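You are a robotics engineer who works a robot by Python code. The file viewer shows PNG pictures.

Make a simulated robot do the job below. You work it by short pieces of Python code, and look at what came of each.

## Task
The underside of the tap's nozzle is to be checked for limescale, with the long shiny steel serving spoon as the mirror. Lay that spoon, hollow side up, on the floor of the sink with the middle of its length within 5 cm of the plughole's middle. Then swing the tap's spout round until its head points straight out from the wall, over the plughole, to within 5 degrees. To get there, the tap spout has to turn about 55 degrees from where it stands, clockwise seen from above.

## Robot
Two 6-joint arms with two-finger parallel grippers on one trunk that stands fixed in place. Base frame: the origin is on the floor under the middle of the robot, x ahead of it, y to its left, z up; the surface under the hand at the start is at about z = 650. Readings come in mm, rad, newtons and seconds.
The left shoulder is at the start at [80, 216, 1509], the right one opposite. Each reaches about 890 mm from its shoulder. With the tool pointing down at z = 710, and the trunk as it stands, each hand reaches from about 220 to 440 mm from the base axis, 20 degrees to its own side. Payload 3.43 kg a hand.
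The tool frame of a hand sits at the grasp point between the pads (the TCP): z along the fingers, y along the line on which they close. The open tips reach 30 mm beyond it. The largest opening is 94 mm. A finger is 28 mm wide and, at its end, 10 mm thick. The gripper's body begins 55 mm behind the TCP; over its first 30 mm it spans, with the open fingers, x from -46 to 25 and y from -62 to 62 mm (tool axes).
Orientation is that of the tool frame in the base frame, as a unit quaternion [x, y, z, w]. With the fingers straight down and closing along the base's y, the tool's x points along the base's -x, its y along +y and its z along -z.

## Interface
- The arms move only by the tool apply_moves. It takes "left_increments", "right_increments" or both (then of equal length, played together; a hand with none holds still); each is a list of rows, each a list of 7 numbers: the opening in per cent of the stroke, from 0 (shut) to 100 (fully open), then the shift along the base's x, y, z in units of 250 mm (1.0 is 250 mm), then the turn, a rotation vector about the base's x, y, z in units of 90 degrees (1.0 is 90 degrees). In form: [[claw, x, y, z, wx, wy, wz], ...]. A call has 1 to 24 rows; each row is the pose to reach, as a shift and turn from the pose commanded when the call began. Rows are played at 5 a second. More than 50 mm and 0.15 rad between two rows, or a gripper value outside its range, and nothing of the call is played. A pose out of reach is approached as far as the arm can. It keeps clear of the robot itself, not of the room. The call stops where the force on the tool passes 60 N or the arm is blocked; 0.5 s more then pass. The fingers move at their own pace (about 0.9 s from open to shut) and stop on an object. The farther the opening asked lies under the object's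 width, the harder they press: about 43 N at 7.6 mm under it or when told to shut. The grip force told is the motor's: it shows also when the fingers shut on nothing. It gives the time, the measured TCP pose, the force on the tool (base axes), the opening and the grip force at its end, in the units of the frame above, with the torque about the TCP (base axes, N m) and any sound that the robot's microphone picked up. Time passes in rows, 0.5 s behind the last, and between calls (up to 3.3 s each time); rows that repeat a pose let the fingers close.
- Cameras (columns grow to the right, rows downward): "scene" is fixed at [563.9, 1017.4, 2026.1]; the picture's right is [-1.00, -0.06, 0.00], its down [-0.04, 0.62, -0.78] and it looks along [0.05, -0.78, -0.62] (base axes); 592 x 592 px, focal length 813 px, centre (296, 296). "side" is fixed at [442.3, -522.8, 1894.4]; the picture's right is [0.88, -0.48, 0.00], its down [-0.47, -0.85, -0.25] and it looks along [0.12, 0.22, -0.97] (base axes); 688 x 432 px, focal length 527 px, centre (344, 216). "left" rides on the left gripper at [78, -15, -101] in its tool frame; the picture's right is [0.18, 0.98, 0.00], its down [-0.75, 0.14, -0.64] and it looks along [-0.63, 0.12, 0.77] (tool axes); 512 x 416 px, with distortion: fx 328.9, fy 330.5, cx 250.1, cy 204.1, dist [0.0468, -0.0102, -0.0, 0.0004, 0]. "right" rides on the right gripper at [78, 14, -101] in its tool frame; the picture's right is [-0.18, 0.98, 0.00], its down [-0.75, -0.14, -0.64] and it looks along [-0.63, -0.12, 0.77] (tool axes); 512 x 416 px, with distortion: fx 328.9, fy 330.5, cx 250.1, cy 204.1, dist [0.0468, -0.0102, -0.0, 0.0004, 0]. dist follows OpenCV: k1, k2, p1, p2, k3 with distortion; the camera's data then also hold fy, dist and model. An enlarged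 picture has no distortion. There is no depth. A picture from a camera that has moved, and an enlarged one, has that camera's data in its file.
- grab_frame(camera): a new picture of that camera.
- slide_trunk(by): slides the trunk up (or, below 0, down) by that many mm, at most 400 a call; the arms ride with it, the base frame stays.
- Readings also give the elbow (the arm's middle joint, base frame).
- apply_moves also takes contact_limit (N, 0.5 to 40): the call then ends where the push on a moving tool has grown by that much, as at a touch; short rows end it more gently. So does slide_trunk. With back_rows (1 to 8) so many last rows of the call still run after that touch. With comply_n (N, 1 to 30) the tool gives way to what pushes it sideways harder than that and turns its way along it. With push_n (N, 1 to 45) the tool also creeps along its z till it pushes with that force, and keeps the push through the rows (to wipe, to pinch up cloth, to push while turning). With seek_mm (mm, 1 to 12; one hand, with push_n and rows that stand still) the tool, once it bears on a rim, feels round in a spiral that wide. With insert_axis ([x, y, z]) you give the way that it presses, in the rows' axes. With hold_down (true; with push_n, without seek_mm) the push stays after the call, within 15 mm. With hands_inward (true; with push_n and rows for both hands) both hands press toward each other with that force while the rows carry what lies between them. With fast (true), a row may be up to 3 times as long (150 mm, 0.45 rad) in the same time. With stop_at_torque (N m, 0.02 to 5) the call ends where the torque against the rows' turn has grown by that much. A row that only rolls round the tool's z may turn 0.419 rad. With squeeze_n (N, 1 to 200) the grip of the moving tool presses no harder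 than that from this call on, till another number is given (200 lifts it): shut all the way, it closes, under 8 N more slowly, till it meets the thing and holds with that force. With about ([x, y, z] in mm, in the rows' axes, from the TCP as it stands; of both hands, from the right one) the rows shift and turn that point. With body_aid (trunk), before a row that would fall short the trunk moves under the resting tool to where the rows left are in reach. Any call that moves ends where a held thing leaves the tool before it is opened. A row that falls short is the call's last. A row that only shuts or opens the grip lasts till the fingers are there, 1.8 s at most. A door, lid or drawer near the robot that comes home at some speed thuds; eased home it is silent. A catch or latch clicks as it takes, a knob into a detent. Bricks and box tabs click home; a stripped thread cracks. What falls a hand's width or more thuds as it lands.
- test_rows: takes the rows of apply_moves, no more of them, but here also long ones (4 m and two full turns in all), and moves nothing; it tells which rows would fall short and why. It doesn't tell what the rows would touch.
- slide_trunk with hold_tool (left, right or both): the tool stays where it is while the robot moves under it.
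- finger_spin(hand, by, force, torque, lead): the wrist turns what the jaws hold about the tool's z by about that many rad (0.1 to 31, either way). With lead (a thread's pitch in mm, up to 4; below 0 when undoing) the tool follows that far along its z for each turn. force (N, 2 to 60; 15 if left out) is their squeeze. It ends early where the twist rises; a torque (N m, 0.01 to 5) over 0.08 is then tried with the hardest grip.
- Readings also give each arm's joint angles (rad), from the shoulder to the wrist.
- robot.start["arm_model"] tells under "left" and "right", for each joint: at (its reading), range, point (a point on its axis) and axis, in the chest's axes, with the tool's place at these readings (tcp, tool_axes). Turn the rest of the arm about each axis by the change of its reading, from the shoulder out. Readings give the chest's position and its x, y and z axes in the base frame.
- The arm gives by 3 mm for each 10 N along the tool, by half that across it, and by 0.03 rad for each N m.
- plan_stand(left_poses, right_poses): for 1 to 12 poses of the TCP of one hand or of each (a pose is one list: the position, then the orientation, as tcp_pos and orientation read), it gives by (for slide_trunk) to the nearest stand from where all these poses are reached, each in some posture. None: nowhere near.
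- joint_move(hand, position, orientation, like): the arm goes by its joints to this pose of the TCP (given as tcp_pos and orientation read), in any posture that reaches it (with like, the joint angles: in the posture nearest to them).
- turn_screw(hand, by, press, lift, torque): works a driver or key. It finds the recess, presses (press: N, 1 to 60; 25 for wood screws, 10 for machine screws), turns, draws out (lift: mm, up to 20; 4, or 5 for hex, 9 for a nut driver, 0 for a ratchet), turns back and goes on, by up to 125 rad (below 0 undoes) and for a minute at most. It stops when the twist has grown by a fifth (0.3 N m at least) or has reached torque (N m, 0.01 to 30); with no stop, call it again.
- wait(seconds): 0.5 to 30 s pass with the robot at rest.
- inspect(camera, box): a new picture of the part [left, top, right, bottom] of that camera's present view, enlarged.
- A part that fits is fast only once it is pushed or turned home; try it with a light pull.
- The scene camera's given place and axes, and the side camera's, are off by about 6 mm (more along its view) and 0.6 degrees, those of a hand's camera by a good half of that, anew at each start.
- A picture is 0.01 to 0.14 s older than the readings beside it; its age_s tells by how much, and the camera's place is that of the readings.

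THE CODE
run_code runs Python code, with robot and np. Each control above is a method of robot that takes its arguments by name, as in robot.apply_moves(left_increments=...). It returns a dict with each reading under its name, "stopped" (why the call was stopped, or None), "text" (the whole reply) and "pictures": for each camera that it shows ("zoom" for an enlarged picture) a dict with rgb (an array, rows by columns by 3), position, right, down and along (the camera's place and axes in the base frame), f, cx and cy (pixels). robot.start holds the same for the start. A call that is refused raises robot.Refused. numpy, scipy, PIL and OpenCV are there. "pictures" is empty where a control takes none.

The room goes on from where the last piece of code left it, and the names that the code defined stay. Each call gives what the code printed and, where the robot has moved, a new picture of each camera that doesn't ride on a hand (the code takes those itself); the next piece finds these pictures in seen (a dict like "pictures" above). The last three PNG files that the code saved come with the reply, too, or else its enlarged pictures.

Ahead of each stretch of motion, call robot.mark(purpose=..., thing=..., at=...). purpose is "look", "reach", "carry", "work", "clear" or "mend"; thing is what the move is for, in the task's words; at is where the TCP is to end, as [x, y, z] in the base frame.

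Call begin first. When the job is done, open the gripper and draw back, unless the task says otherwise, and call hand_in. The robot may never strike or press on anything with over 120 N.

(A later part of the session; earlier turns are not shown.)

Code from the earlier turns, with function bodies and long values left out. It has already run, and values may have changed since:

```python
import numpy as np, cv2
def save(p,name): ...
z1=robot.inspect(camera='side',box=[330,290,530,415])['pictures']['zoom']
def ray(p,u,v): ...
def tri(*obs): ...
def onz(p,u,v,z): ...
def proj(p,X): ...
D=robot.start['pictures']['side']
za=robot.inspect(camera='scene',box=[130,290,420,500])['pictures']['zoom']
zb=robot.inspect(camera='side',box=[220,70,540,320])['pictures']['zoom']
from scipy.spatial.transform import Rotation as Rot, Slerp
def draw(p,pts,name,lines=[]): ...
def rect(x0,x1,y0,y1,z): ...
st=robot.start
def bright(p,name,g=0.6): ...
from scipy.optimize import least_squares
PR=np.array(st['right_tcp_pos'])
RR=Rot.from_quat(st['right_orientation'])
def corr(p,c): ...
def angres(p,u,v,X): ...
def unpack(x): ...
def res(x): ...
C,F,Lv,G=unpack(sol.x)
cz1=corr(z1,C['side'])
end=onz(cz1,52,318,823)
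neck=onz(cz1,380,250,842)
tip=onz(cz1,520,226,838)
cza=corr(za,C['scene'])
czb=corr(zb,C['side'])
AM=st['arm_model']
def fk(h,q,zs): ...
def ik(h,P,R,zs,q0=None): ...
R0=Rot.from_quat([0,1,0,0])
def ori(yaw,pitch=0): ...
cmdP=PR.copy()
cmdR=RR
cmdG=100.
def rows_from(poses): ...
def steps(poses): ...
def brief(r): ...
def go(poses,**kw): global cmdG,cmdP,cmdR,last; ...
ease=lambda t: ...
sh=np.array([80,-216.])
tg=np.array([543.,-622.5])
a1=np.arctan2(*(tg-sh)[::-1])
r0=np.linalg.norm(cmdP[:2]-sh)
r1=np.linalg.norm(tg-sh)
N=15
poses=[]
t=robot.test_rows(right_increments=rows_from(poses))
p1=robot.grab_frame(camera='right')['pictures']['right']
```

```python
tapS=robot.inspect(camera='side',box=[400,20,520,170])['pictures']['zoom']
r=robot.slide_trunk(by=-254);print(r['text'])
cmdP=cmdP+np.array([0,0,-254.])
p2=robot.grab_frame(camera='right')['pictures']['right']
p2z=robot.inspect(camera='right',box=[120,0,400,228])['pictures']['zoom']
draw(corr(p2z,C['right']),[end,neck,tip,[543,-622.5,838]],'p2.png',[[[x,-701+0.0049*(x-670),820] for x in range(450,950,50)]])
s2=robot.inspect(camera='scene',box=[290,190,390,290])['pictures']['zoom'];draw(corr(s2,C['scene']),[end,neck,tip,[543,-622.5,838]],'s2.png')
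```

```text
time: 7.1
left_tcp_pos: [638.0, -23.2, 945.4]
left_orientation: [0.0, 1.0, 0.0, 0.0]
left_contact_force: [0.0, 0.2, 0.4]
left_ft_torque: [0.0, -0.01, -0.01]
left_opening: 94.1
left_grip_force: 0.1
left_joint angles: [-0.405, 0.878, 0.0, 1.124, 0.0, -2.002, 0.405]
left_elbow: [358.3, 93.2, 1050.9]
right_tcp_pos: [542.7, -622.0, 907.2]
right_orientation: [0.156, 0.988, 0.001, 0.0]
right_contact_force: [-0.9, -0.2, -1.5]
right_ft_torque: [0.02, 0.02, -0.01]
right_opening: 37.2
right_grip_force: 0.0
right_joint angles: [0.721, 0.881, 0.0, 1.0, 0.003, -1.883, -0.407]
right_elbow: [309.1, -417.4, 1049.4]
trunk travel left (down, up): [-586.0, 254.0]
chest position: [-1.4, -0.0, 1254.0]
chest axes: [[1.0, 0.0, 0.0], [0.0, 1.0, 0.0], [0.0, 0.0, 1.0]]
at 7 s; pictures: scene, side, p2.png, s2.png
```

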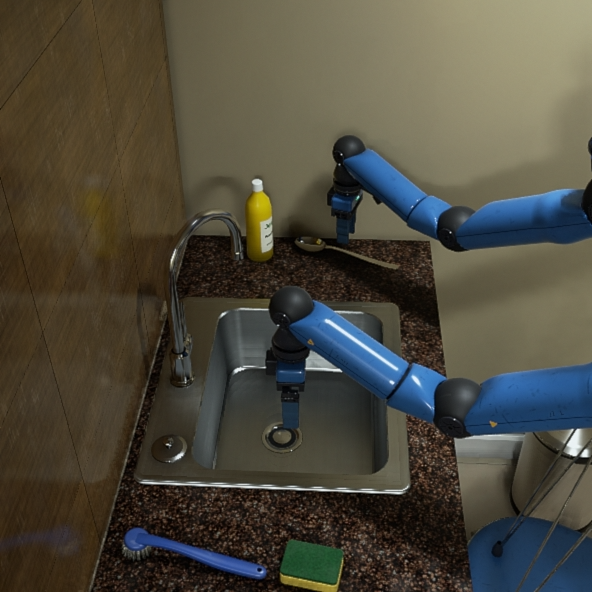

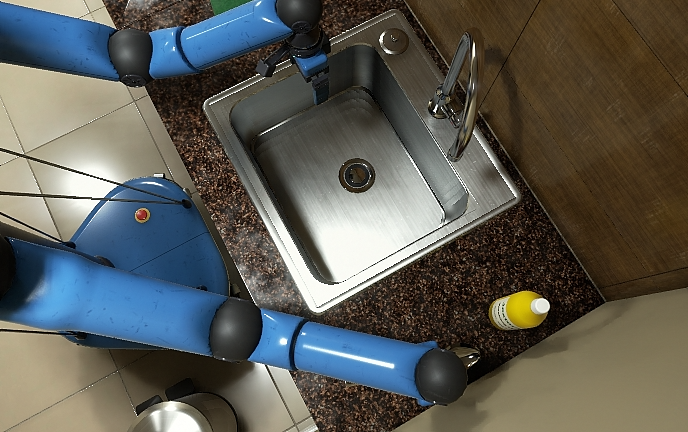

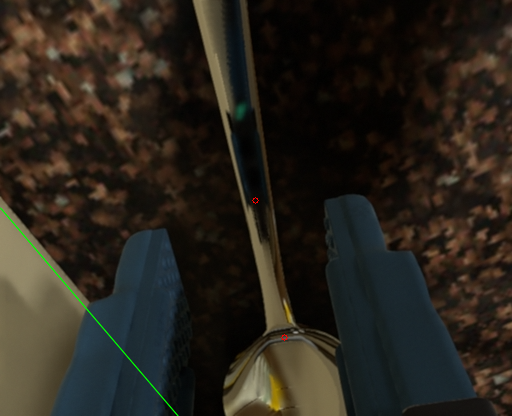

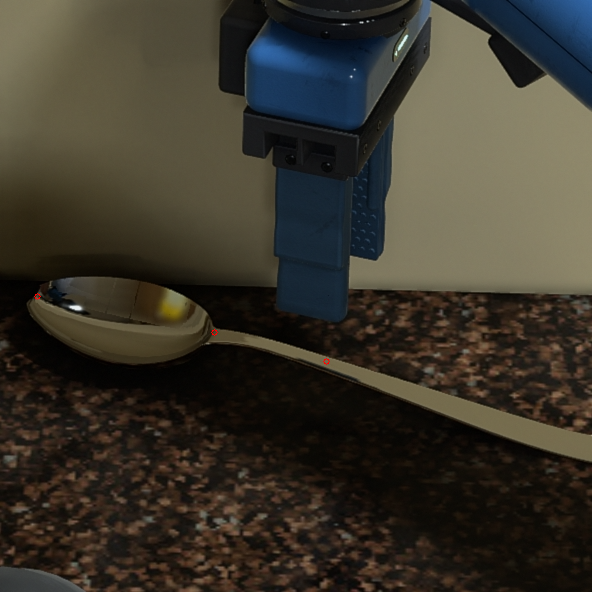

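```python
def line(P1,R1,N,g0,g1=None,P0=None,Ra=None):
    P0=cmdP if P0 is None else np.array(P0,float);Ra=cmdR if Ra is None else Ra;g1=g0 if g1 is None else g1
    sl=Slerp([0,1],Rot.concatenate([Ra,R1]))
    return [(P0+(np.array(P1)-P0)*ease(i/N),sl(ease(i/N)),g0+(g1-g0)*i/N) for i in range(1,N+1)]
Pg=np.array([543,-622.5,855.])
robot.mark(purpose='reach',thing='long shiny steel serving spoon',at=Pg.tolist())
poses=line(Pg,cmdR,5,40)+[(Pg,cmdR,0)]*3
r=go(poses,squeeze_n=28)
p3=robot.grab_frame(camera='right')['pictures']['right'];bright(p3,'p3.png')
s3=robot.inspect(camera='scene',box=[285,185,410,310])['pictures']['zoom'];bright(s3,'s3.png',.8)
```

```text
time: 10.4
left_tcp_pos: [638.2, -23.2, 944.7]
left_orientation: [0.0, 1.0, 0.0, 0.0]
left_contact_force: [0.4, -0.1, 0.6]
left_mean force: [-0.26, 0.16, 0.07]
left_ft_torque: [-0.02, -0.02, -0.01]
left_opening: 94.1
left_grip_force: 0.1
left_joint angles: [-0.405, 0.878, 0.0, 1.122, 0.0, -2.0, 0.405]
left_elbow: [358.3, 93.2, 1050.9]
right_tcp_pos: [543.1, -622.1, 853.9]
right_orientation: [0.156, 0.988, -0.001, 0.0]
right_contact_force: [0.3, 0.5, 1.1]
right_mean force: [-0.56, 0.31, 0.9]
right_ft_torque: [0.01, -0.01, -0.01]
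right_opening: 10.0
right_grip_force: 25.3
right_joint angles: [0.719, 0.85, 0.0, 0.888, -0.002, -1.738, -0.405]
right_elbow: [301.3, -409.7, 1045.9]
right joints allow a turn about the tool's z of: [3.316, -2.618]
trunk travel left (down, up): [-586.0, 254.0]
chest position: [-1.3, 0.1, 1254.0]
chest axes: [[1.0, 0.0, -0.0002], [0.0, 1.0, 0.0], [0.0002, 0.0, 1.0]]
at 10 s; pictures: scene, side, p3.png, s3.png
```

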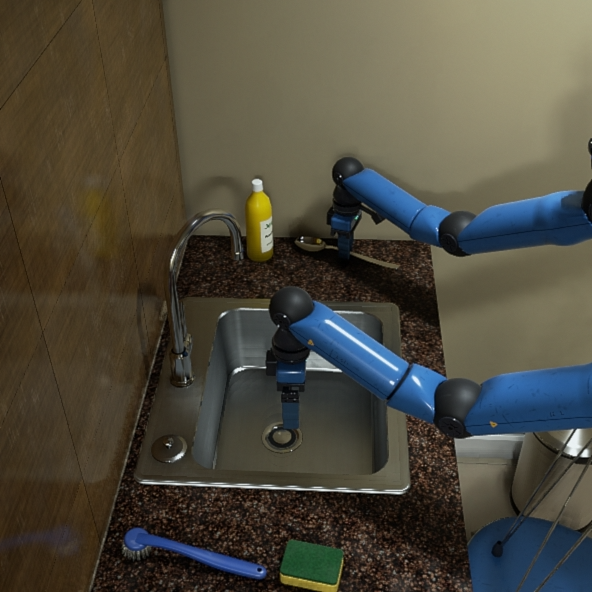

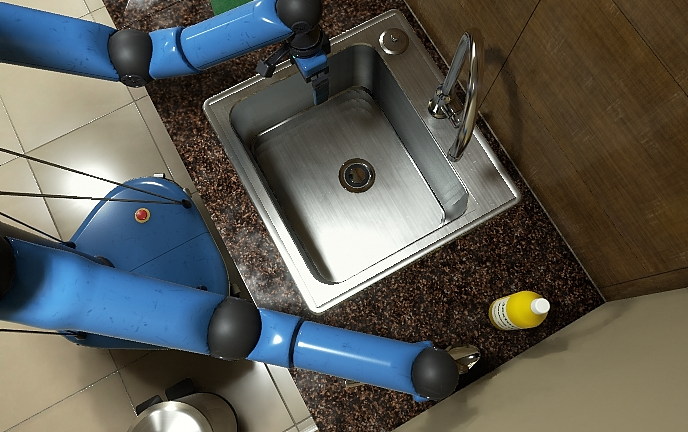

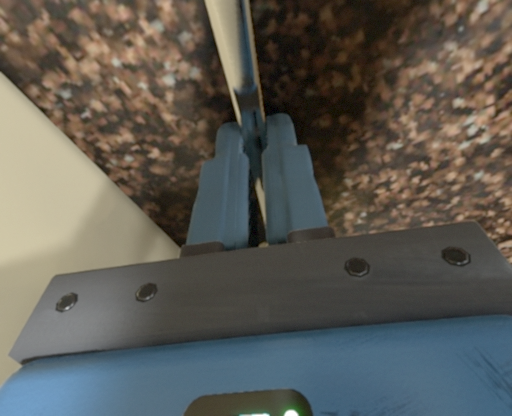

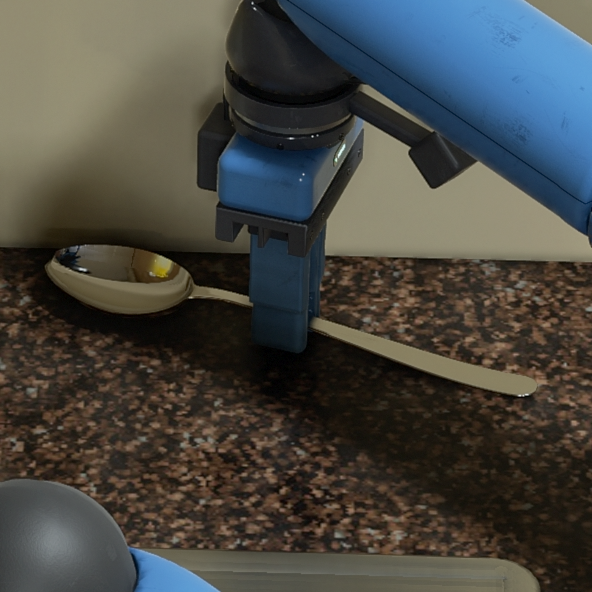

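```python
from scipy.interpolate import PchipInterpolator
def path(W,N,e=ease):
    W=np.array(W,float);d=np.r_[0,np.cumsum(np.linalg.norm(np.diff(W,axis=0),axis=1))]
    f=PchipInterpolator(d/d[-1],W);return [f(e(i/N)) for i in range(1,N+1)]
W=[cmdP,(545,-615,882),(568,-550,895),(612,-440,894),(640,-320,882),(650,-220,815),(650,-178,750),(650,-172,705)]
poses=[(P,cmdR,0) for P in path(W,22)]
print(steps(poses))
for P,R,g in poses:
    q,e,el=ik('right',P,R,1254);print(P.round(),q.round(2),round(e,1),el.round(),round(np.linalg.norm(P[:2]+[124,-41]-np.array([762,-623]))))
print(robot.test_rows(right_increments=rows_from(poses+[(np.array([650,-172,680.]),cmdR,0)]))['text'])
```

```text
(np.float64(40.7955421933579), 0.0)
[ 543. -622.  859.] [ 0.72  0.85  0.    0.9  -0.   -1.75 -0.4 ] 0.0 [ 303. -412. 1044.] 103
[ 544. -620.  871.] [ 0.72  0.85  0.    0.93 -0.   -1.79 -0.4 ] 0.0 [ 304. -411. 1044.] 102
[ 545. -614.  883.] [ 0.71  0.85  0.    0.98 -0.   -1.83 -0.39] 0.0 [ 305. -408. 1043.] 98
[ 550. -600.  889.] [ 0.68  0.83  0.    1.03 -0.   -1.86 -0.37] 0.0 [ 306. -401. 1037.] 90
[ 560. -572.  894.] [ 0.64  0.8   0.    1.1  -0.   -1.91 -0.32] 0.0 [ 309. -386. 1029.] 79
[ 571. -542.  895.] [ 0.59  0.78  0.    1.16 -0.   -1.93 -0.27] 0.0 [ 313. -371. 1021.] 78
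[ 584. -512.  895.] [ 0.53  0.76  0.    1.19 -0.   -1.95 -0.21] 0.0 [ 318. -355. 1017.] 89
[ 598. -479.  895.] [ 0.47  0.75  0.    1.21 -0.   -1.96 -0.15] 0.0 [ 323. -339. 1014.] 111
[ 611. -443.  894.] [ 0.4   0.74  0.    1.23 -0.   -1.97 -0.09] 0.0 [ 329. -322. 1011.] 141
[ 622. -405.  893.] [ 0.34  0.72  0.    1.25 -0.   -1.97 -0.02] 0.0 [ 332. -304. 1007.] 177
[ 632. -366.  889.] [ 0.27  0.71  0.    1.26  0.   -1.97  0.05] 0.0 [ 335. -285. 1004.] 216
[ 639. -328.  883.] [ 0.2   0.7   0.    1.26  0.   -1.96  0.12] 0.0 [ 337. -267. 1002.] 254
[ 644. -293.  873.] [ 0.14  0.69  0.    1.25  0.   -1.94  0.18] 0.0 [ 337. -251.  999.] 289
[ 648. -260.  851.] [ 0.08  0.68  0.    1.2   0.   -1.88  0.24] 0.0 [ 335. -235.  995.] 322
[ 650. -232.  827.] [ 0.03  0.67  0.    1.14  0.   -1.81  0.29] 0.0 [ 333. -223.  992.] 351
[ 650. -209.  803.] [-0.01  0.66  0.    1.08  0.   -1.74  0.33] 0.0 [ 331. -213.  990.] 373
[ 650. -190.  778.] [-0.04  0.66  0.    1.    0.   -1.66  0.36] 0.0 [ 331. -205.  991.] 392
[ 650. -179.  755.] [-0.06  0.67  0.    0.92  0.   -1.58  0.38] 0.0 [ 333. -200.  993.] 403
[ 650. -175.  735.] [-0.07  0.68  0.    0.83  0.   -1.51  0.39] 0.0 [ 336. -197.  996.] 407
[ 650. -173.  719.] [-0.08  0.7   0.    0.74  0.   -1.44  0.39] 0.0 [ 340. -196. 1001.] 409
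[ 650. -172.  709.] [-0.08  0.72  0.    0.68  0.   -1.4   0.39] 0.0 [ 344. -195. 1005.] 410
[ 650. -172.  705.] [-0.08  0.72  0.    0.66  0.   -1.38  0.39] 0.0 [ 346. -195. 1007.] 410
every row is in reach
at 10 s; pictures: scene, side
```

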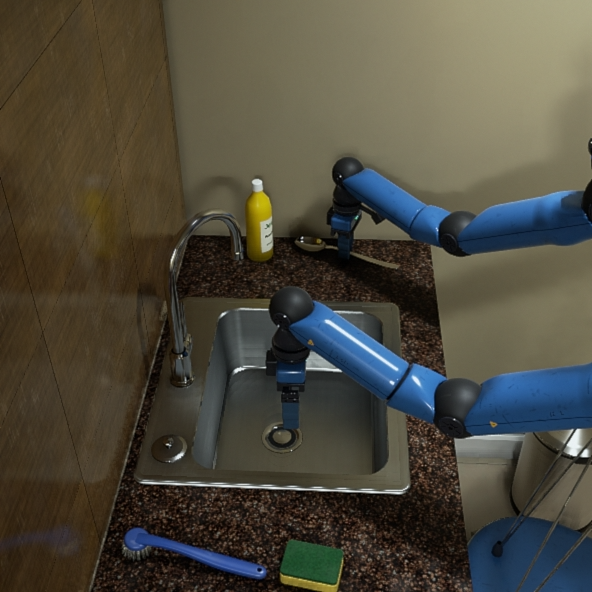

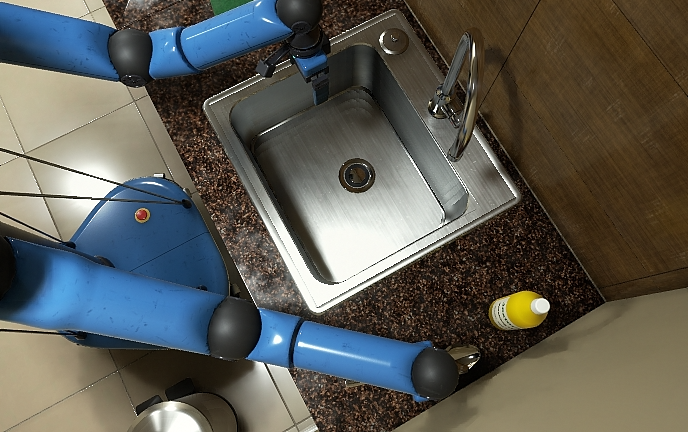

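```python
robot.mark(purpose='carry',thing='long shiny steel serving spoon',at=[650,-172,684])
r=go(poses)
p4=robot.grab_frame(camera='right')['pictures']['right']
circ=lambda c,r,z:[[c[0]+r*np.cos(a),c[1]+r*np.sin(a),z] for a in np.linspace(0,2*np.pi,40)]
draw(corr(p4,C['right']),[],'p4.png',[circ(F['plug'],45.8,648.5)])
s4=robot.inspect(camera='scene',box=[210,350,380,520])['pictures']['zoom'];draw(corr(s4,C['scene']),[x-Pg+cmdP for x in (end,neck,tip)],'s4.png')
```

```text
time: 15.3
left_tcp_pos: [638.4, -23.2, 944.5]
left_orientation: [0.0, 1.0, 0.0, 0.0]
left_contact_force: [0.8, 0.4, 0.8]
left_ft_torque: [-0.02, -0.03, -0.01]
left_opening: 94.1
left_grip_force: 0.1
left_joint angles: [-0.405, 0.878, 0.0, 1.122, 0.0, -2.0, 0.405]
left_elbow: [356.9, 98.0, 1051.3]
right_tcp_pos: [650.8, -171.0, 704.8]
right_orientation: [0.156, 0.988, -0.001, -0.001]
right_contact_force: [0.7, 0.3, -1.6]
right_ft_torque: [0.0, 0.05, -0.01]
right_opening: 10.0
right_grip_force: 24.9
right_joint angles: [-0.079, 0.726, 0.0, 0.648, -0.002, -1.375, 0.393]
right_elbow: [349.3, -194.8, 1005.9]
right joints allow a turn about the tool's z of: [2.618, -3.316]
trunk travel left (down, up): [-586.0, 254.0]
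chest position: [-1.0, -0.0, 1254.0]
chest axes: [[1.0, 0.0, -0.0004], [0.0, 1.0, 0.0001], [0.0004, -0.0001, 1.0]]
at 15 s; pictures: scene, side, p4.png, s4.png
```

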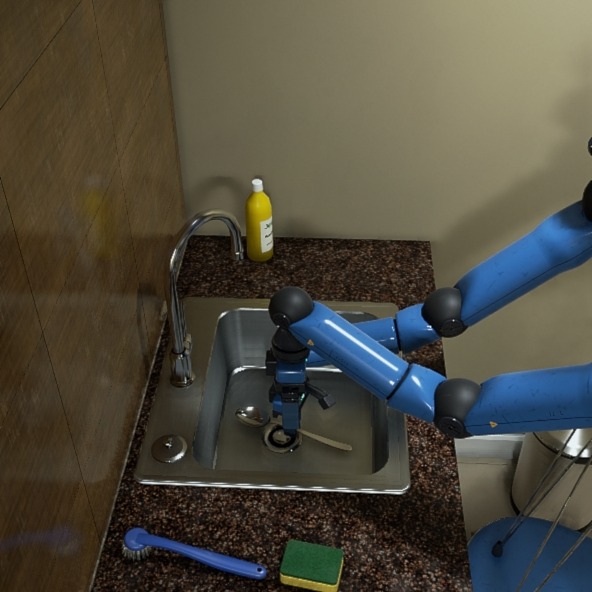

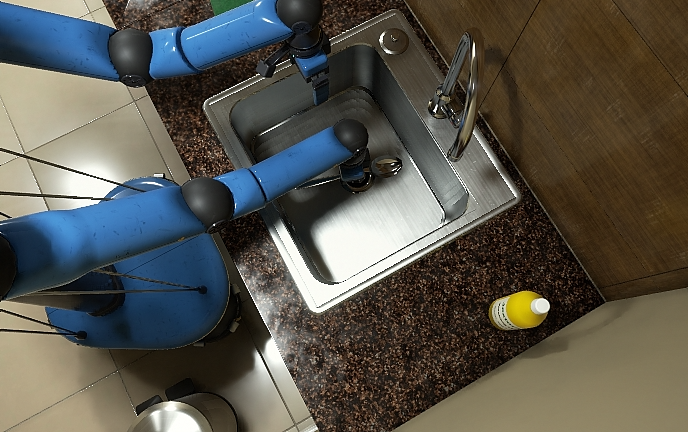

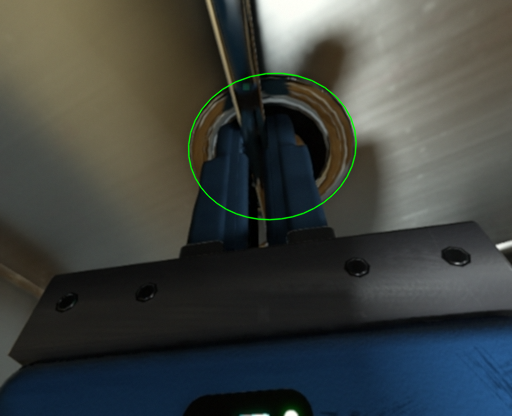

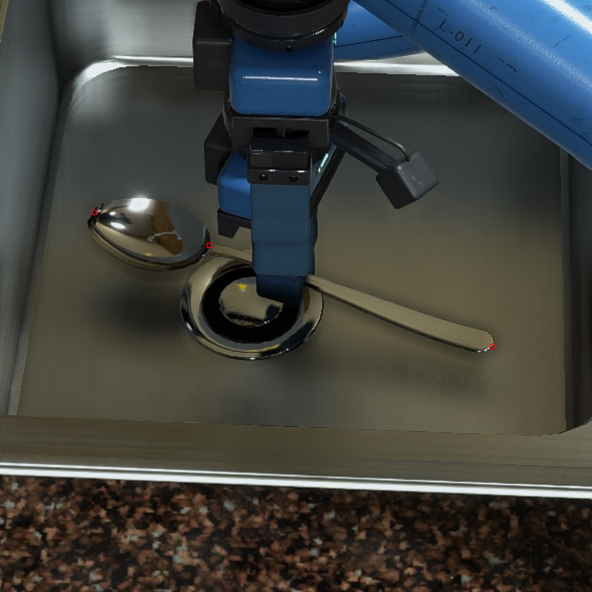

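```python
poses=[(np.array([650,-172,z],float),cmdR,0) for z in (700,695,691,688,686,684,682.5,681,679.5)]
r=go(poses,contact_limit=3)
s5=robot.inspect(camera='scene',box=[210,350,380,520])['pictures']['zoom'];draw(corr(s5,C['scene']),[x-np.array([543.1,-622.1,853.9])+np.array(r['right_tcp_pos']) for x in (end,neck,tip)],'s5.png')
p5=robot.grab_frame(camera='right')['pictures']['right'];bright(p5,'p5.png')
l5=robot.grab_frame(camera='left')['pictures']['left'];bright(l5,'l5.png',.8)
```

```text
time: 17.4
left_tcp_pos: [638.3, -23.1, 944.6]
left_orientation: [0.0, 1.0, 0.0, 0.0]
left_contact_force: [0.3, -0.4, -0.2]
left_ft_torque: [0.02, 0.0, -0.02]
left_opening: 94.1
left_grip_force: 0.0
left_joint angles: [-0.405, 0.878, 0.0, 1.122, 0.0, -2.0, 0.405]
left_elbow: [356.9, 98.0, 1051.3]
right_tcp_pos: [652.1, -173.4, 684.0]
right_orientation: [0.156, 0.988, -0.001, -0.001]
right_contact_force: [0.1, 0.7, -0.2]
right_ft_torque: [0.03, 0.04, -0.02]
right_opening: 10.0
right_grip_force: 25.0
right_joint angles: [-0.077, 0.794, 0.0, 0.452, -0.002, -1.248, 0.391]
right_elbow: [367.3, -194.2, 1026.8]
right joints allow a turn about the tool's z of: [2.618, -3.316]
trunk travel left (down, up): [-585.0, 255.0]
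chest position: [-1.1, -0.0, 1253.9]
chest axes: [[1.0, 0.0, -0.0003], [0.0, 1.0, 0.0001], [0.0003, -0.0001, 1.0]]
stopped in row 8 (right hand): the force on the tool changed by as much as was asked; the commanded pose now lies on the row's line, as far along as the tool got
at 17 s; pictures: scene, side, s5.png, p5.png, l5.png
```

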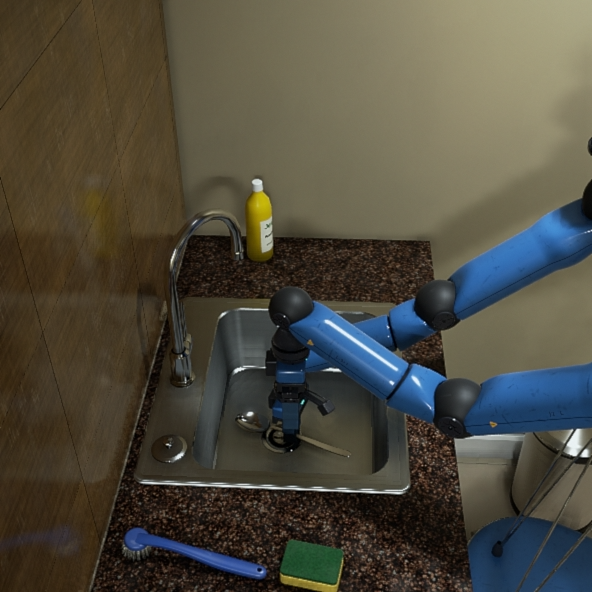

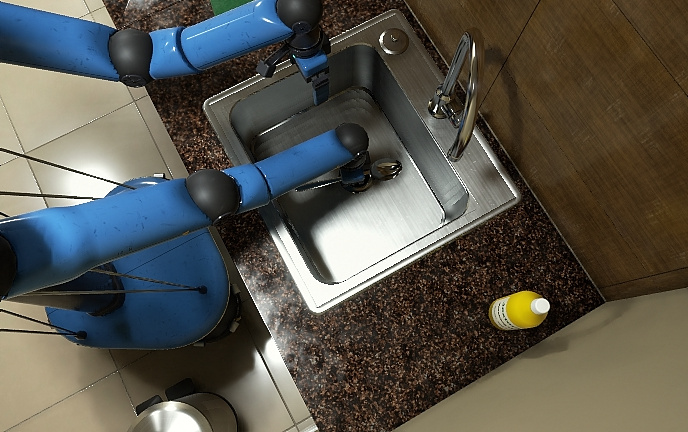

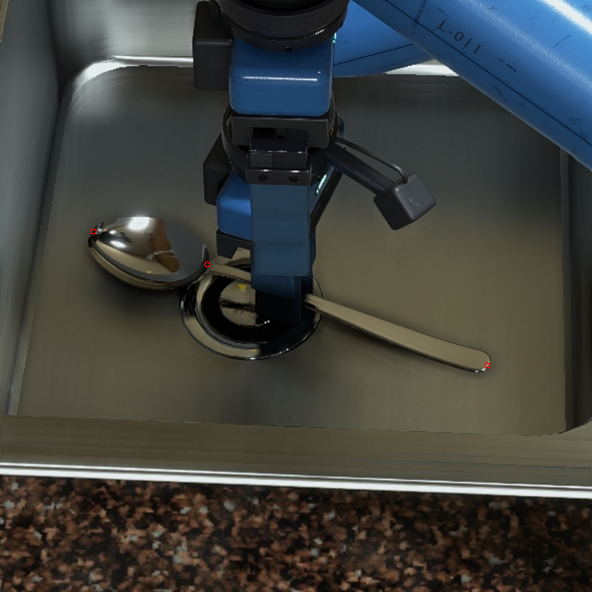

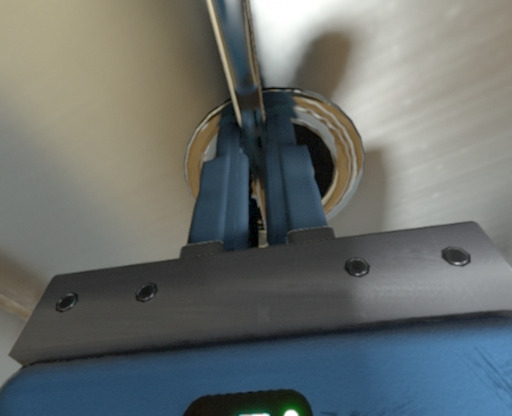

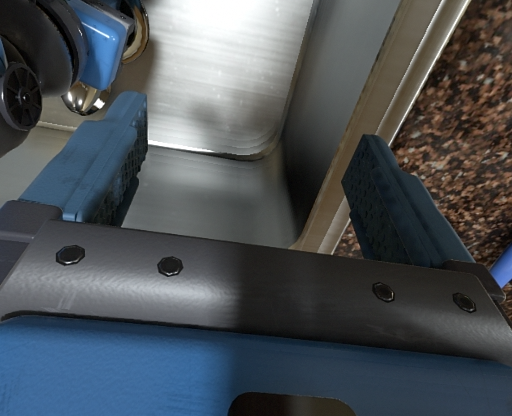

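```python
cmdP=np.array([650,-172,684.]);cmdR=ori(-18.2)
AX=np.array([877.3,-176.0])
def spout(ang,zc=1065,R=95.1,zb=1025):
    u=np.array([-np.cos(np.radians(ang)),-np.sin(np.radians(ang)),0]);o=np.r_[AX,0]
    pts=[o+[0,0,905]]+[o+u*R*(1-np.cos(a))+[0,0,zc+R*np.sin(a)] for a in np.linspace(0,np.pi,25)]+[o+2*R*u+[0,0,zb]]
    return np.array(pts)
t1=robot.inspect(camera='scene',box=[150,195,270,315])['pictures']['zoom']
draw(corr(t1,C['scene']),[F['nozring']],'t1.png',[spout(55)])
draw(corr(tapS,C['side']),[F['nozring']],'t2.png',[spout(55)])
```

```text
at 17 s; pictures: t1.png, t2.png
```

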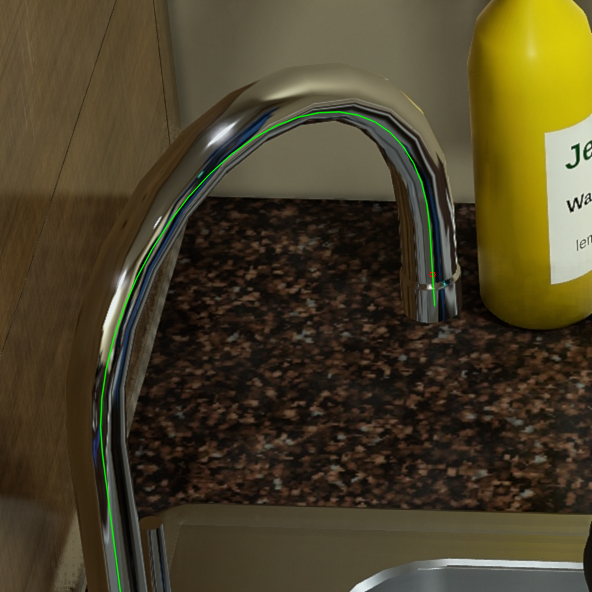

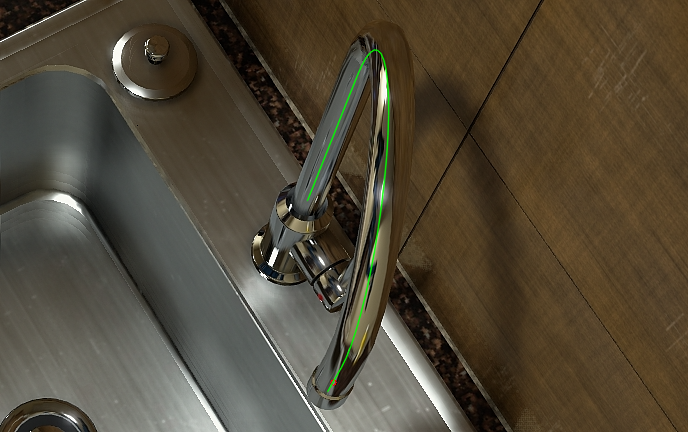

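```python
ct1=corr(t1,C['scene']);ct2=corr(tapS,C['side'])
ring=tri((ct1,430,274),(ct2,331,381));print(ring);v=ring[0][:2]-AX;print(np.linalg.norm(v),np.degrees(np.arctan2(-v[1],-v[0])))
draw(ct1,[ring[0]],'t1.png',[spout(55.2,1077)]);draw(ct2,[ring[0]],'t2.png',[spout(55.2,1077)])
def tap_pose(ang,back=0,pitch=55,rad=190,z=1092):
    u=np.array([-np.cos(np.radians(ang)),-np.sin(np.radians(ang)),0]);R=ori(ang,pitch)
    return np.r_[AX,z]+u*rad-back*R.apply([0,0,1]),R
for pitch in (40,50,60):
    print(pitch);q=None
    for a,b in [(55,65),(55,0),(40,0),(20,0),(0,0),(0,65),(0,110)]:
        P,R=tap_pose(a,b,pitch);q,e,el=ik('right',P,R,1254,q);print(a,b,P.round(),q.round(2),round(e,1),el.round(),fk('right',q,1254)[2][5].round())
```

```text
(array([ 768.3, -331.1, 1041.5]), [0.8, 0.8])
189.57059371115557 54.90150980648718
40
55 65 [ 744. -366. 1142.] [ 0.41  1.22  0.    0.9   0.72 -1.87 -1.06] 0.0 [ 403. -357. 1165.] [ 669. -474. 1299.]
55 0 [ 768. -332. 1092.] [ 0.35  1.18  0.    0.82  0.68 -1.74 -1.1 ] 0.0 [ 407. -335. 1150.] [ 693. -440. 1249.]
40 0 [ 732. -298. 1092.] [ 0.29  0.93  0.    1.36  0.59 -1.81 -0.71] 0.0 [ 379. -306. 1068.] [ 631. -383. 1249.]
20 0 [ 699. -241. 1092.] [ 0.14  0.77  0.    1.72  0.32 -1.84 -0.3 ] 0.0 [ 355. -255. 1019.] [ 575. -286. 1249.]
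0 0 [ 687. -176. 1092.] [-0.08  0.72  0.    1.82 -0.06 -1.85  0.05] 0.0 [ 347. -193. 1008.] [ 555. -176. 1249.]
0 65 [ 646. -176. 1142.] [-0.09  0.76  0.    1.97 -0.07 -2.01  0.04] 9.3 [ 354. -191. 1016.] [ 515. -176. 1292.]
0 110 [ 617. -176. 1176.] [-0.1   0.75  0.    2.05 -0.08 -2.01  0.04] 41.1 [ 352. -188. 1014.] [ 492. -174. 1301.]
50
55 65 [ 740. -372. 1134.] [ 0.46  1.14  0.    0.96  0.89 -1.8  -1.07] 0.0 [ 388. -370. 1137.] [ 650. -501. 1266.]
55 0 [ 768. -332. 1092.] [ 0.39  1.12  0.    0.87  0.85 -1.68 -1.11] 0.0 [ 396. -345. 1128.] [ 678. -460. 1224.]
40 0 [ 732. -298. 1092.] [ 0.33  0.86  0.    1.43  0.72 -1.69 -0.71] 0.0 [ 361. -313. 1045.] [ 611. -399. 1224.]
20 0 [ 699. -241. 1092.] [ 0.17  0.67  0.    1.81  0.39 -1.67 -0.31] 0.0 [ 331. -258.  994.] [ 551. -295. 1224.]
0 0 [ 687. -176. 1092.] [-0.09  0.63  0.    1.91 -0.07 -1.67  0.05] 0.0 [ 321. -194.  982.] [ 530. -176. 1224.]
0 65 [ 638. -176. 1134.] [-0.1   0.64  0.    2.1  -0.08 -1.88  0.04] 0.0 [ 325. -191.  986.] [ 480. -176. 1266.]
0 110 [ 603. -176. 1163.] [-0.11  0.67  0.    2.22 -0.09 -2.01  0.03] 3.9 [ 332. -188.  993.] [ 447. -176. 1291.]
60
55 65 [ 736. -378. 1124.] [ 0.51  1.07  0.    0.98  1.06 -1.72 -1.1 ] 0.0 [ 373. -378. 1113.] [ 634. -523. 1227.]
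55 0 [ 768. -332. 1092.] [ 0.42  1.06  0.    0.89  1.02 -1.61 -1.14] 0.0 [ 385. -352. 1110.] [ 667. -477. 1194.]
40 0 [ 732. -298. 1092.] [ 0.36  0.78  0.    1.47  0.86 -1.56 -0.75] 0.0 [ 343. -316. 1024.] [ 596. -412. 1194.]
20 0 [ 699. -241. 1092.] [ 0.19  0.58  0.    1.87  0.46 -1.49 -0.33] 0.0 [ 306. -259.  972.] [ 532. -302. 1194.]
0 0 [ 687. -176. 1092.] [-0.09  0.53  0.    1.98 -0.08 -1.47  0.05] 0.0 [ 293. -196.  960.] [ 510. -176. 1194.]
0 65 [ 631. -176. 1124.] [-0.11  0.51  0.    2.2  -0.09 -1.66  0.04] 0.0 [ 286. -194.  955.] [ 453. -176. 1227.]
0 110 [ 592. -176. 1147.] [-0.12  0.51  0.    2.34 -0.1  -1.8   0.04] 0.0 [ 288. -191.  956.] [ 414. -176. 1249.]
at 17 s; pictures: t1.png, t2.png
```

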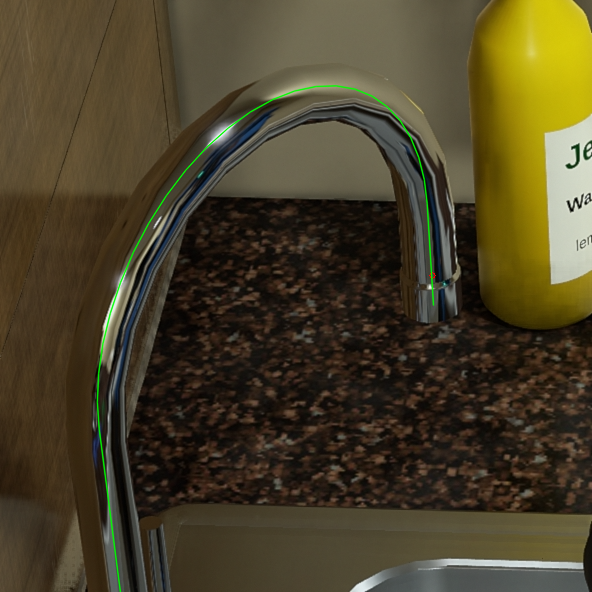

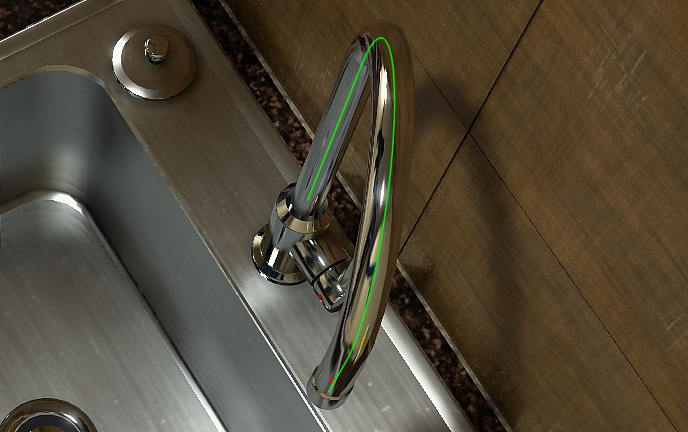

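```python
def tp(ang,back=0): return tap_pose(ang,back,55,192,1103)
Ppre,Rpre=tp(55,62)
W=[cmdP,(650,-173,725),(651,-205,830),(664,-290,960),(690,-362,1075),(715,-383,1126),Ppre]
N=22;Ps=path(W,N);sl=Slerp([0,1],Rot.concatenate([cmdR,Rpre]))
rel=[(cmdP.copy(),cmdR,38)]
reach=[(P,sl(ease(np.clip((i+1-4)/(N-4),0,1))),38+(65-38)*np.clip((i-4)/6,0,1)) for i,P in enumerate(Ps)]
def handpts(g):
    w=g*.47;p=[]
    for s in(-1,1):
        for z in(30,0,-30,-55):
            for x in(-14,14):
                for y in(w,w+13):p.append([x,s*y,z])
        for z in(-55,-85,-120):
            for x in(-46,0,25):
                for y in (0,25,48):p.append([x,s*y,z])
    p+=[[95,14,-105],[78,34,-95],[78,-6,-95]]
    return np.array(p,float)
def dense(L,n=6): return np.concatenate([np.linspace(a,b,n) for a,b in zip(L,L[1:])])
from scipy.spatial.distance import cdist
print(steps(reach));q=np.array(last['right_joint angles'])
for P,R,g in reach:
    H=P+R.apply(handpts(g));q,e,el=ik('right',P,R,1254,q)
    print(P.round(),round(g),q.round(2),round(e,1),el.round(),'spout',round(cdist(H,dense(spout(55,1077))).min()-12),'ymin',H[:,1].min().round(),'zmin',H[:,2].min().round())
print(robot.test_rows(right_increments=rows_from(rel+reach))['text'])
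```

```text
(np.float64(36.85999103193302), 0.1291829212216351)
[ 650. -172.  687.] 38 [-0.08  0.77  0.    0.5   0.   -1.28  0.39] 0.0 [ 358. -194. 1020.] spout 186 ymin -232.0 zmin 657.0
[ 650. -172.  697.] 38 [-0.08  0.74  0.    0.59  0.   -1.33  0.39] 0.0 [ 351. -195. 1012.] spout 182 ymin -232.0 zmin 667.0
[ 650. -172.  711.] 38 [-0.08  0.71  0.    0.7   0.   -1.41  0.39] 0.0 [ 343. -196. 1004.] spout 175 ymin -232.0 zmin 681.0
[ 650. -173.  730.] 38 [-0.07  0.69  0.    0.8   0.   -1.49  0.39] 0.0 [ 337. -197.  997.] spout 168 ymin -233.0 zmin 700.0
[ 650. -177.  754.] 38 [-0.07  0.66  0.    0.92  0.   -1.58  0.37] 0.0 [ 331. -199.  991.] spout 163 ymin -237.0 zmin 723.0
[ 650. -185.  780.] 42 [-0.05  0.64  0.    1.05  0.01 -1.65  0.33] 0.0 [ 324. -203.  985.] spout 163 ymin -245.0 zmin 749.0
[ 651. -196.  809.] 47 [-0.03  0.61  0.    1.18  0.03 -1.72  0.26] 0.0 [ 318. -210.  979.] spout 141 ymin -257.0 zmin 776.0
[ 651. -209.  838.] 52 [ 0.01  0.6   0.    1.3   0.05 -1.78  0.18] 0.0 [ 314. -217.  975.] spout 119 ymin -270.0 zmin 804.0
[ 653. -225.  868.] 56 [ 0.05  0.59  0.    1.4   0.09 -1.82  0.08] 0.0 [ 312. -227.  974.] spout 99 ymin -287.0 zmin 832.0
[ 656. -245.  897.] 60 [ 0.1   0.6   0.    1.47  0.15 -1.84 -0.03] 0.0 [ 313. -240.  976.] spout 87 ymin -308.0 zmin 860.0
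[ 659. -267.  927.] 65 [ 0.16  0.62  0.    1.52  0.22 -1.86 -0.15] 0.0 [ 316. -255.  980.] spout 74 ymin -336.0 zmin 888.0
[ 664. -288.  957.] 65 [ 0.23  0.65  0.    1.55  0.31 -1.88 -0.26] 0.0 [ 321. -271.  987.] spout 61 ymin -364.0 zmin 917.0
[ 668. -307.  986.] 65 [ 0.29  0.68  0.    1.56  0.41 -1.89 -0.37] 0.0 [ 327. -288.  997.] spout 60 ymin -391.0 zmin 947.0
[ 674. -327. 1015.] 65 [ 0.34  0.73  0.    1.53  0.52 -1.89 -0.47] 0.0 [ 334. -307. 1010.] spout 54 ymin -418.0 zmin 976.0
[ 680. -344. 1042.] 65 [ 0.4   0.79  0.    1.49  0.62 -1.89 -0.57] 0.0 [ 341. -325. 1026.] spout 41 ymin -442.0 zmin 1004.0
[ 688. -358. 1067.] 65 [ 0.44  0.85  0.    1.42  0.72 -1.88 -0.67] 0.0 [ 348. -341. 1043.] spout 38 ymin -462.0 zmin 1030.0
[ 696. -370. 1091.] 65 [ 0.47  0.91  0.    1.34  0.8  -1.86 -0.76] 0.0 [ 356. -356. 1062.] spout 37 ymin -479.0 zmin 1056.0
[ 705. -380. 1112.] 65 [ 0.49  0.98  0.    1.24  0.87 -1.85 -0.85] 0.0 [ 363. -368. 1084.] spout 40 ymin -493.0 zmin 1079.0
[ 715. -383. 1126.] 65 [ 0.5   1.04  0.    1.15  0.92 -1.83 -0.93] 0.0 [ 370. -374. 1102.] spout 40 ymin -499.0 zmin 1095.0
[ 726. -380. 1134.] 65 [ 0.5   1.08  0.    1.06  0.95 -1.8  -1.  ] 0.0 [ 376. -376. 1116.] spout 37 ymin -498.0 zmin 1104.0
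[ 735. -376. 1137.] 65 [ 0.49  1.11  0.    1.    0.97 -1.78 -1.05] 0.0 [ 380. -376. 1126.] spout 34 ymin -496.0 zmin 1108.0
[ 738. -375. 1139.] 65 [ 0.49  1.12  0.    0.97  0.98 -1.77 -1.07] 0.0 [ 382. -375. 1129.] spout 33 ymin -495.0 zmin 1110.0
every row is in reach
at 17 s; pictures: scene, side
```

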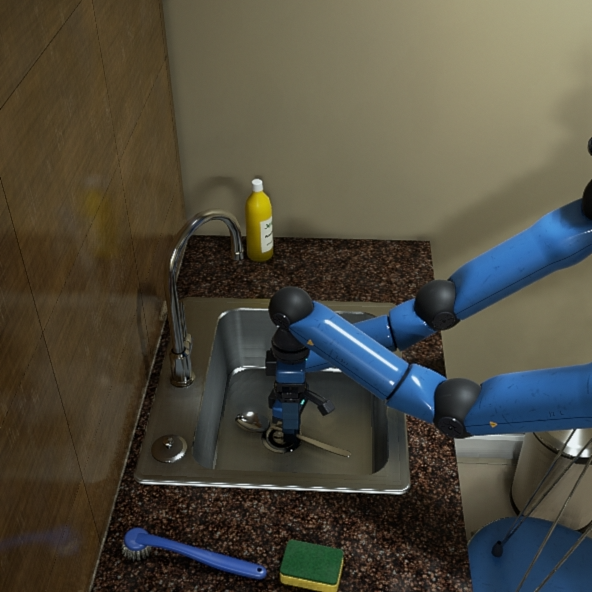

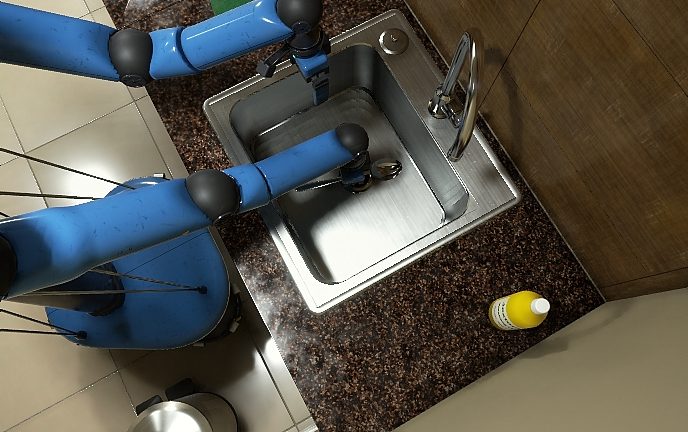

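```python
robot.mark(purpose='clear',thing='long shiny steel serving spoon',at=cmdP.tolist())
r=go(rel)
assert r['right_opening']>28 and not r['stopped']
robot.mark(purpose='reach',thing='tap spout',at=tp(55)[0].tolist())
r=go(reach)
p6=robot.grab_frame(camera='right')['pictures']['right'];draw(corr(p6,C['right']),[ring[0],F['base'],F['collar']],'p6.png',[spout(55,1077)])
s6=robot.inspect(camera='scene',box=[210,350,380,520])['pictures']['zoom'];save(s6,'s6.png')
```

```text
time: 18.1
left_tcp_pos: [638.3, -23.1, 944.6]
left_orientation: [0.0, 1.0, 0.0, 0.0]
left_contact_force: [0.3, 0.1, 0.8]
left_mean force: [-0.08, 0.07, -0.19]
left_ft_torque: [0.0, 0.01, 0.01]
left_opening: 94.1
left_grip_force: 0.0
left_joint angles: [-0.405, 0.878, 0.0, 1.122, 0.0, -2.0, 0.405]
left_elbow: [356.9, 98.0, 1051.3]
right_tcp_pos: [652.3, -173.4, 683.6]
right_orientation: [0.156, 0.988, -0.001, -0.001]
right_contact_force: [-0.5, -0.2, 1.3]
right_mean force: [0.2, -0.05, 0.19]
right_ft_torque: [0.01, 0.0, -0.01]
right_opening: 35.9
right_grip_force: 0.1
right_joint angles: [-0.077, 0.799, 0.0, 0.44, -0.002, -1.241, 0.391]
right_elbow: [368.4, -193.6, 1028.1]
right joints allow a turn about the tool's z of: [2.618, -3.316]
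trunk travel left (down, up): [-585.0, 255.0]
chest position: [-1.1, -0.0, 1254.0]
chest axes: [[1.0, 0.0, -0.0004], [0.0, 1.0, 0.0001], [0.0004, -0.0001, 1.0]]
time: 22.8
left_tcp_pos: [638.3, -23.2, 944.6]
left_orientation: [0.0, 1.0, 0.0, 0.0]
left_contact_force: [1.1, -0.1, -0.1]
left_ft_torque: [0.01, -0.01, 0.02]
left_opening: 94.1
left_grip_force: 0.1
left_joint angles: [-0.405, 0.878, 0.0, 1.122, 0.0, -2.0, 0.405]
left_elbow: [356.9, 98.0, 1051.3]
right_tcp_pos: [737.9, -375.1, 1139.4]
right_orientation: [-0.41, 0.787, 0.211, 0.409]
right_contact_force: [-0.2, -0.4, -0.1]
right_ft_torque: [0.04, -0.02, 0.01]
right_opening: 60.9
right_grip_force: 0.1
right_joint angles: [0.485, 1.115, 0.0, 0.99, 0.976, -1.775, -1.061]
right_elbow: [382.1, -375.8, 1128.1]
right joints allow a turn about the tool's z of: [4.014, -1.92]
trunk travel left (down, up): [-585.0, 255.0]
chest position: [-1.1, -0.1, 1254.0]
chest axes: [[1.0, 0.0, -0.0003], [0.0, 1.0, 0.0002], [0.0003, -0.0002, 1.0]]
at 23 s; pictures: scene, side, p6.png, s6.png
```

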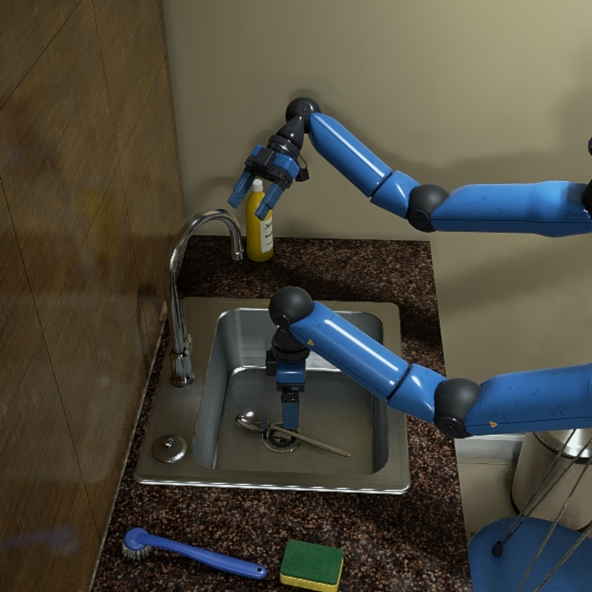

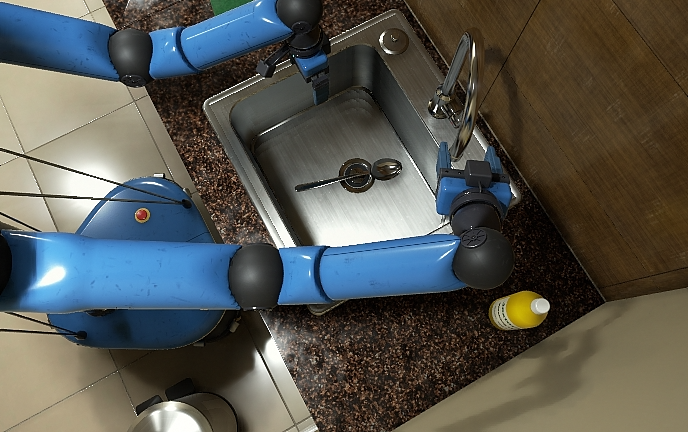

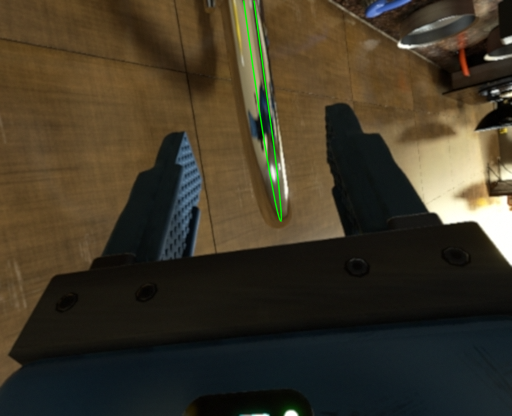

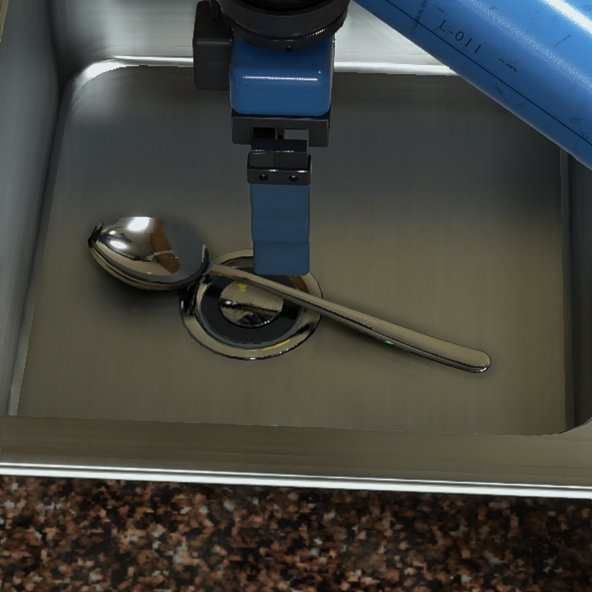

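```python
d6=robot.inspect(camera='side',box=[285,140,415,222])['pictures']['zoom'];save(d6,'d6.png')
cs6=corr(s6,C['scene']);e_=onz(cs6,491,363,653);t_=onz(cs6,89,233,668);print(e_,t_,(e_+t_)/2,np.linalg.norm(((e_+t_)/2-F['plug'])[:2]))
Pt,Rt=tp(55.1)
robot.mark(purpose='reach',thing='tap spout',at=Pt.tolist())
r=go(line(Pt,Rt,5,65,55)+[(Pt,Rt,0)],squeeze_n=15)
p7=robot.grab_frame(camera='right')['pictures']['right'];draw(corr(p7,C['right']),[],'p7.png',[spout(55,1077)])
```

```text
[ 519.3 -132.4  653. ] [ 778.1 -213.2  668. ] [ 648.7 -172.8  660.5] 23.17196759739658
time: 26.3
left_tcp_pos: [638.5, -23.0, 944.5]
left_orientation: [0.0, 1.0, 0.0, 0.0]
left_contact_force: [0.5, -0.1, 0.9]
left_ft_torque: [0.03, -0.02, -0.02]
left_opening: 94.1
left_grip_force: 0.1
left_joint angles: [-0.405, 0.878, 0.0, 1.122, 0.0, -2.0, 0.405]
left_elbow: [356.9, 98.0, 1051.3]
right_tcp_pos: [768.2, -334.1, 1102.2]
right_orientation: [-0.409, 0.787, 0.212, 0.409]
right_contact_force: [0.7, -0.5, 1.6]
right_ft_torque: [-0.02, 0.01, -0.06]
right_opening: 27.2
right_grip_force: 12.8
right_joint angles: [0.407, 1.096, 0.0, 0.906, 0.934, -1.658, -1.105]
right_elbow: [389.7, -350.7, 1118.6]
right joints allow a turn about the tool's z of: [4.014, -1.745]
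trunk travel left (down, up): [-585.0, 255.0]
chest position: [-0.7, -0.0, 1253.5]
chest axes: [[1.0, 0.0001, -0.0005], [-0.0001, 1.0, 0.0], [0.0005, 0.0, 1.0]]
at 26 s; pictures: scene, side, d6.png, p7.png
```

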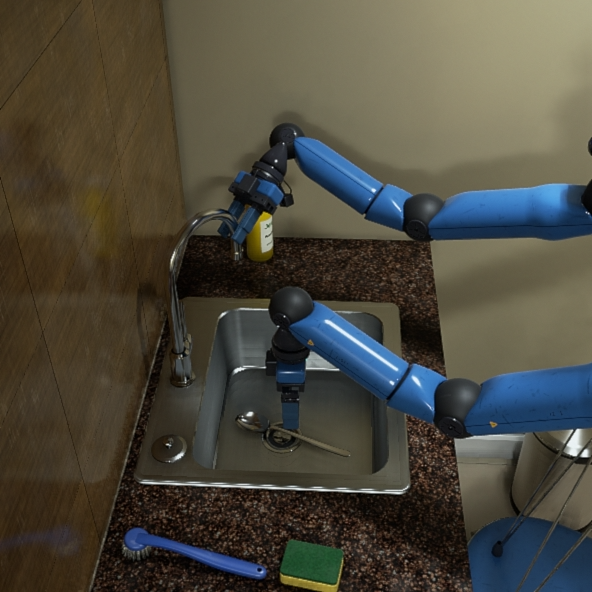

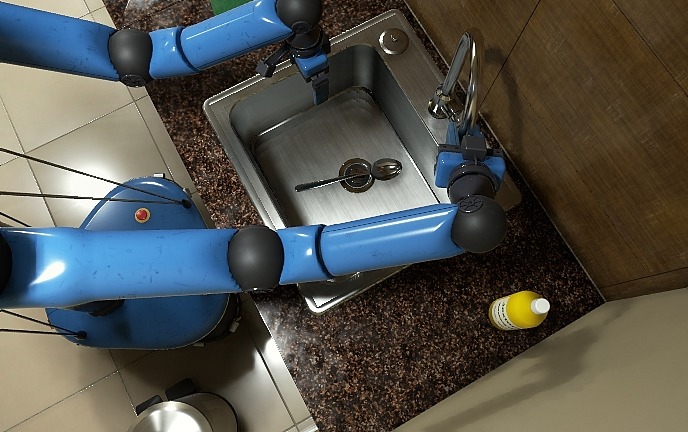

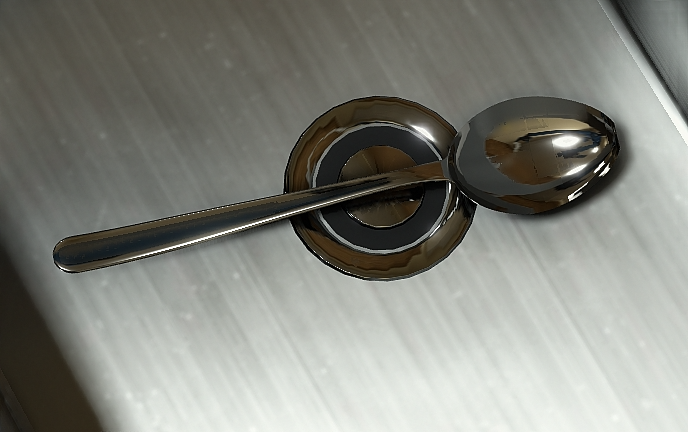

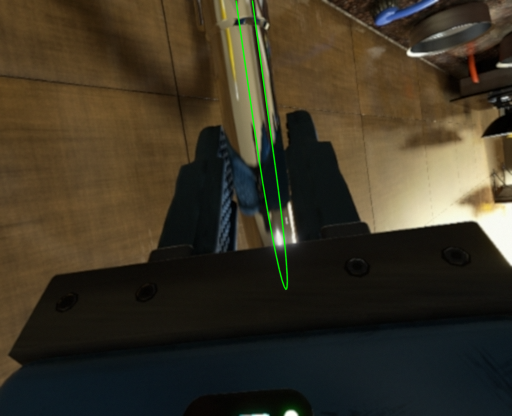

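```python
g=robot.inspect(camera='right',box=[150,60,370,270]);print(g['text']);bright(g['pictures']['zoom'],'p8.png')
N=18
swing=[(*tp(55.1+(0-55.1)*ease(i/N)),0) for i in range(1,N+1)]
print(steps(swing));print(robot.test_rows(right_increments=rows_from(swing))['text'])
d8=robot.inspect(camera='side',box=[410,90,520,180])['pictures']['zoom'];bright(d8,'d8.png')
```

```text
2.00 times; it has an f, cx and cy of its own
(np.float64(15.319435880143812), 0.07980990847717011)
every row is in reach
at 26 s; pictures: scene, side, p8.png, d8.png
```

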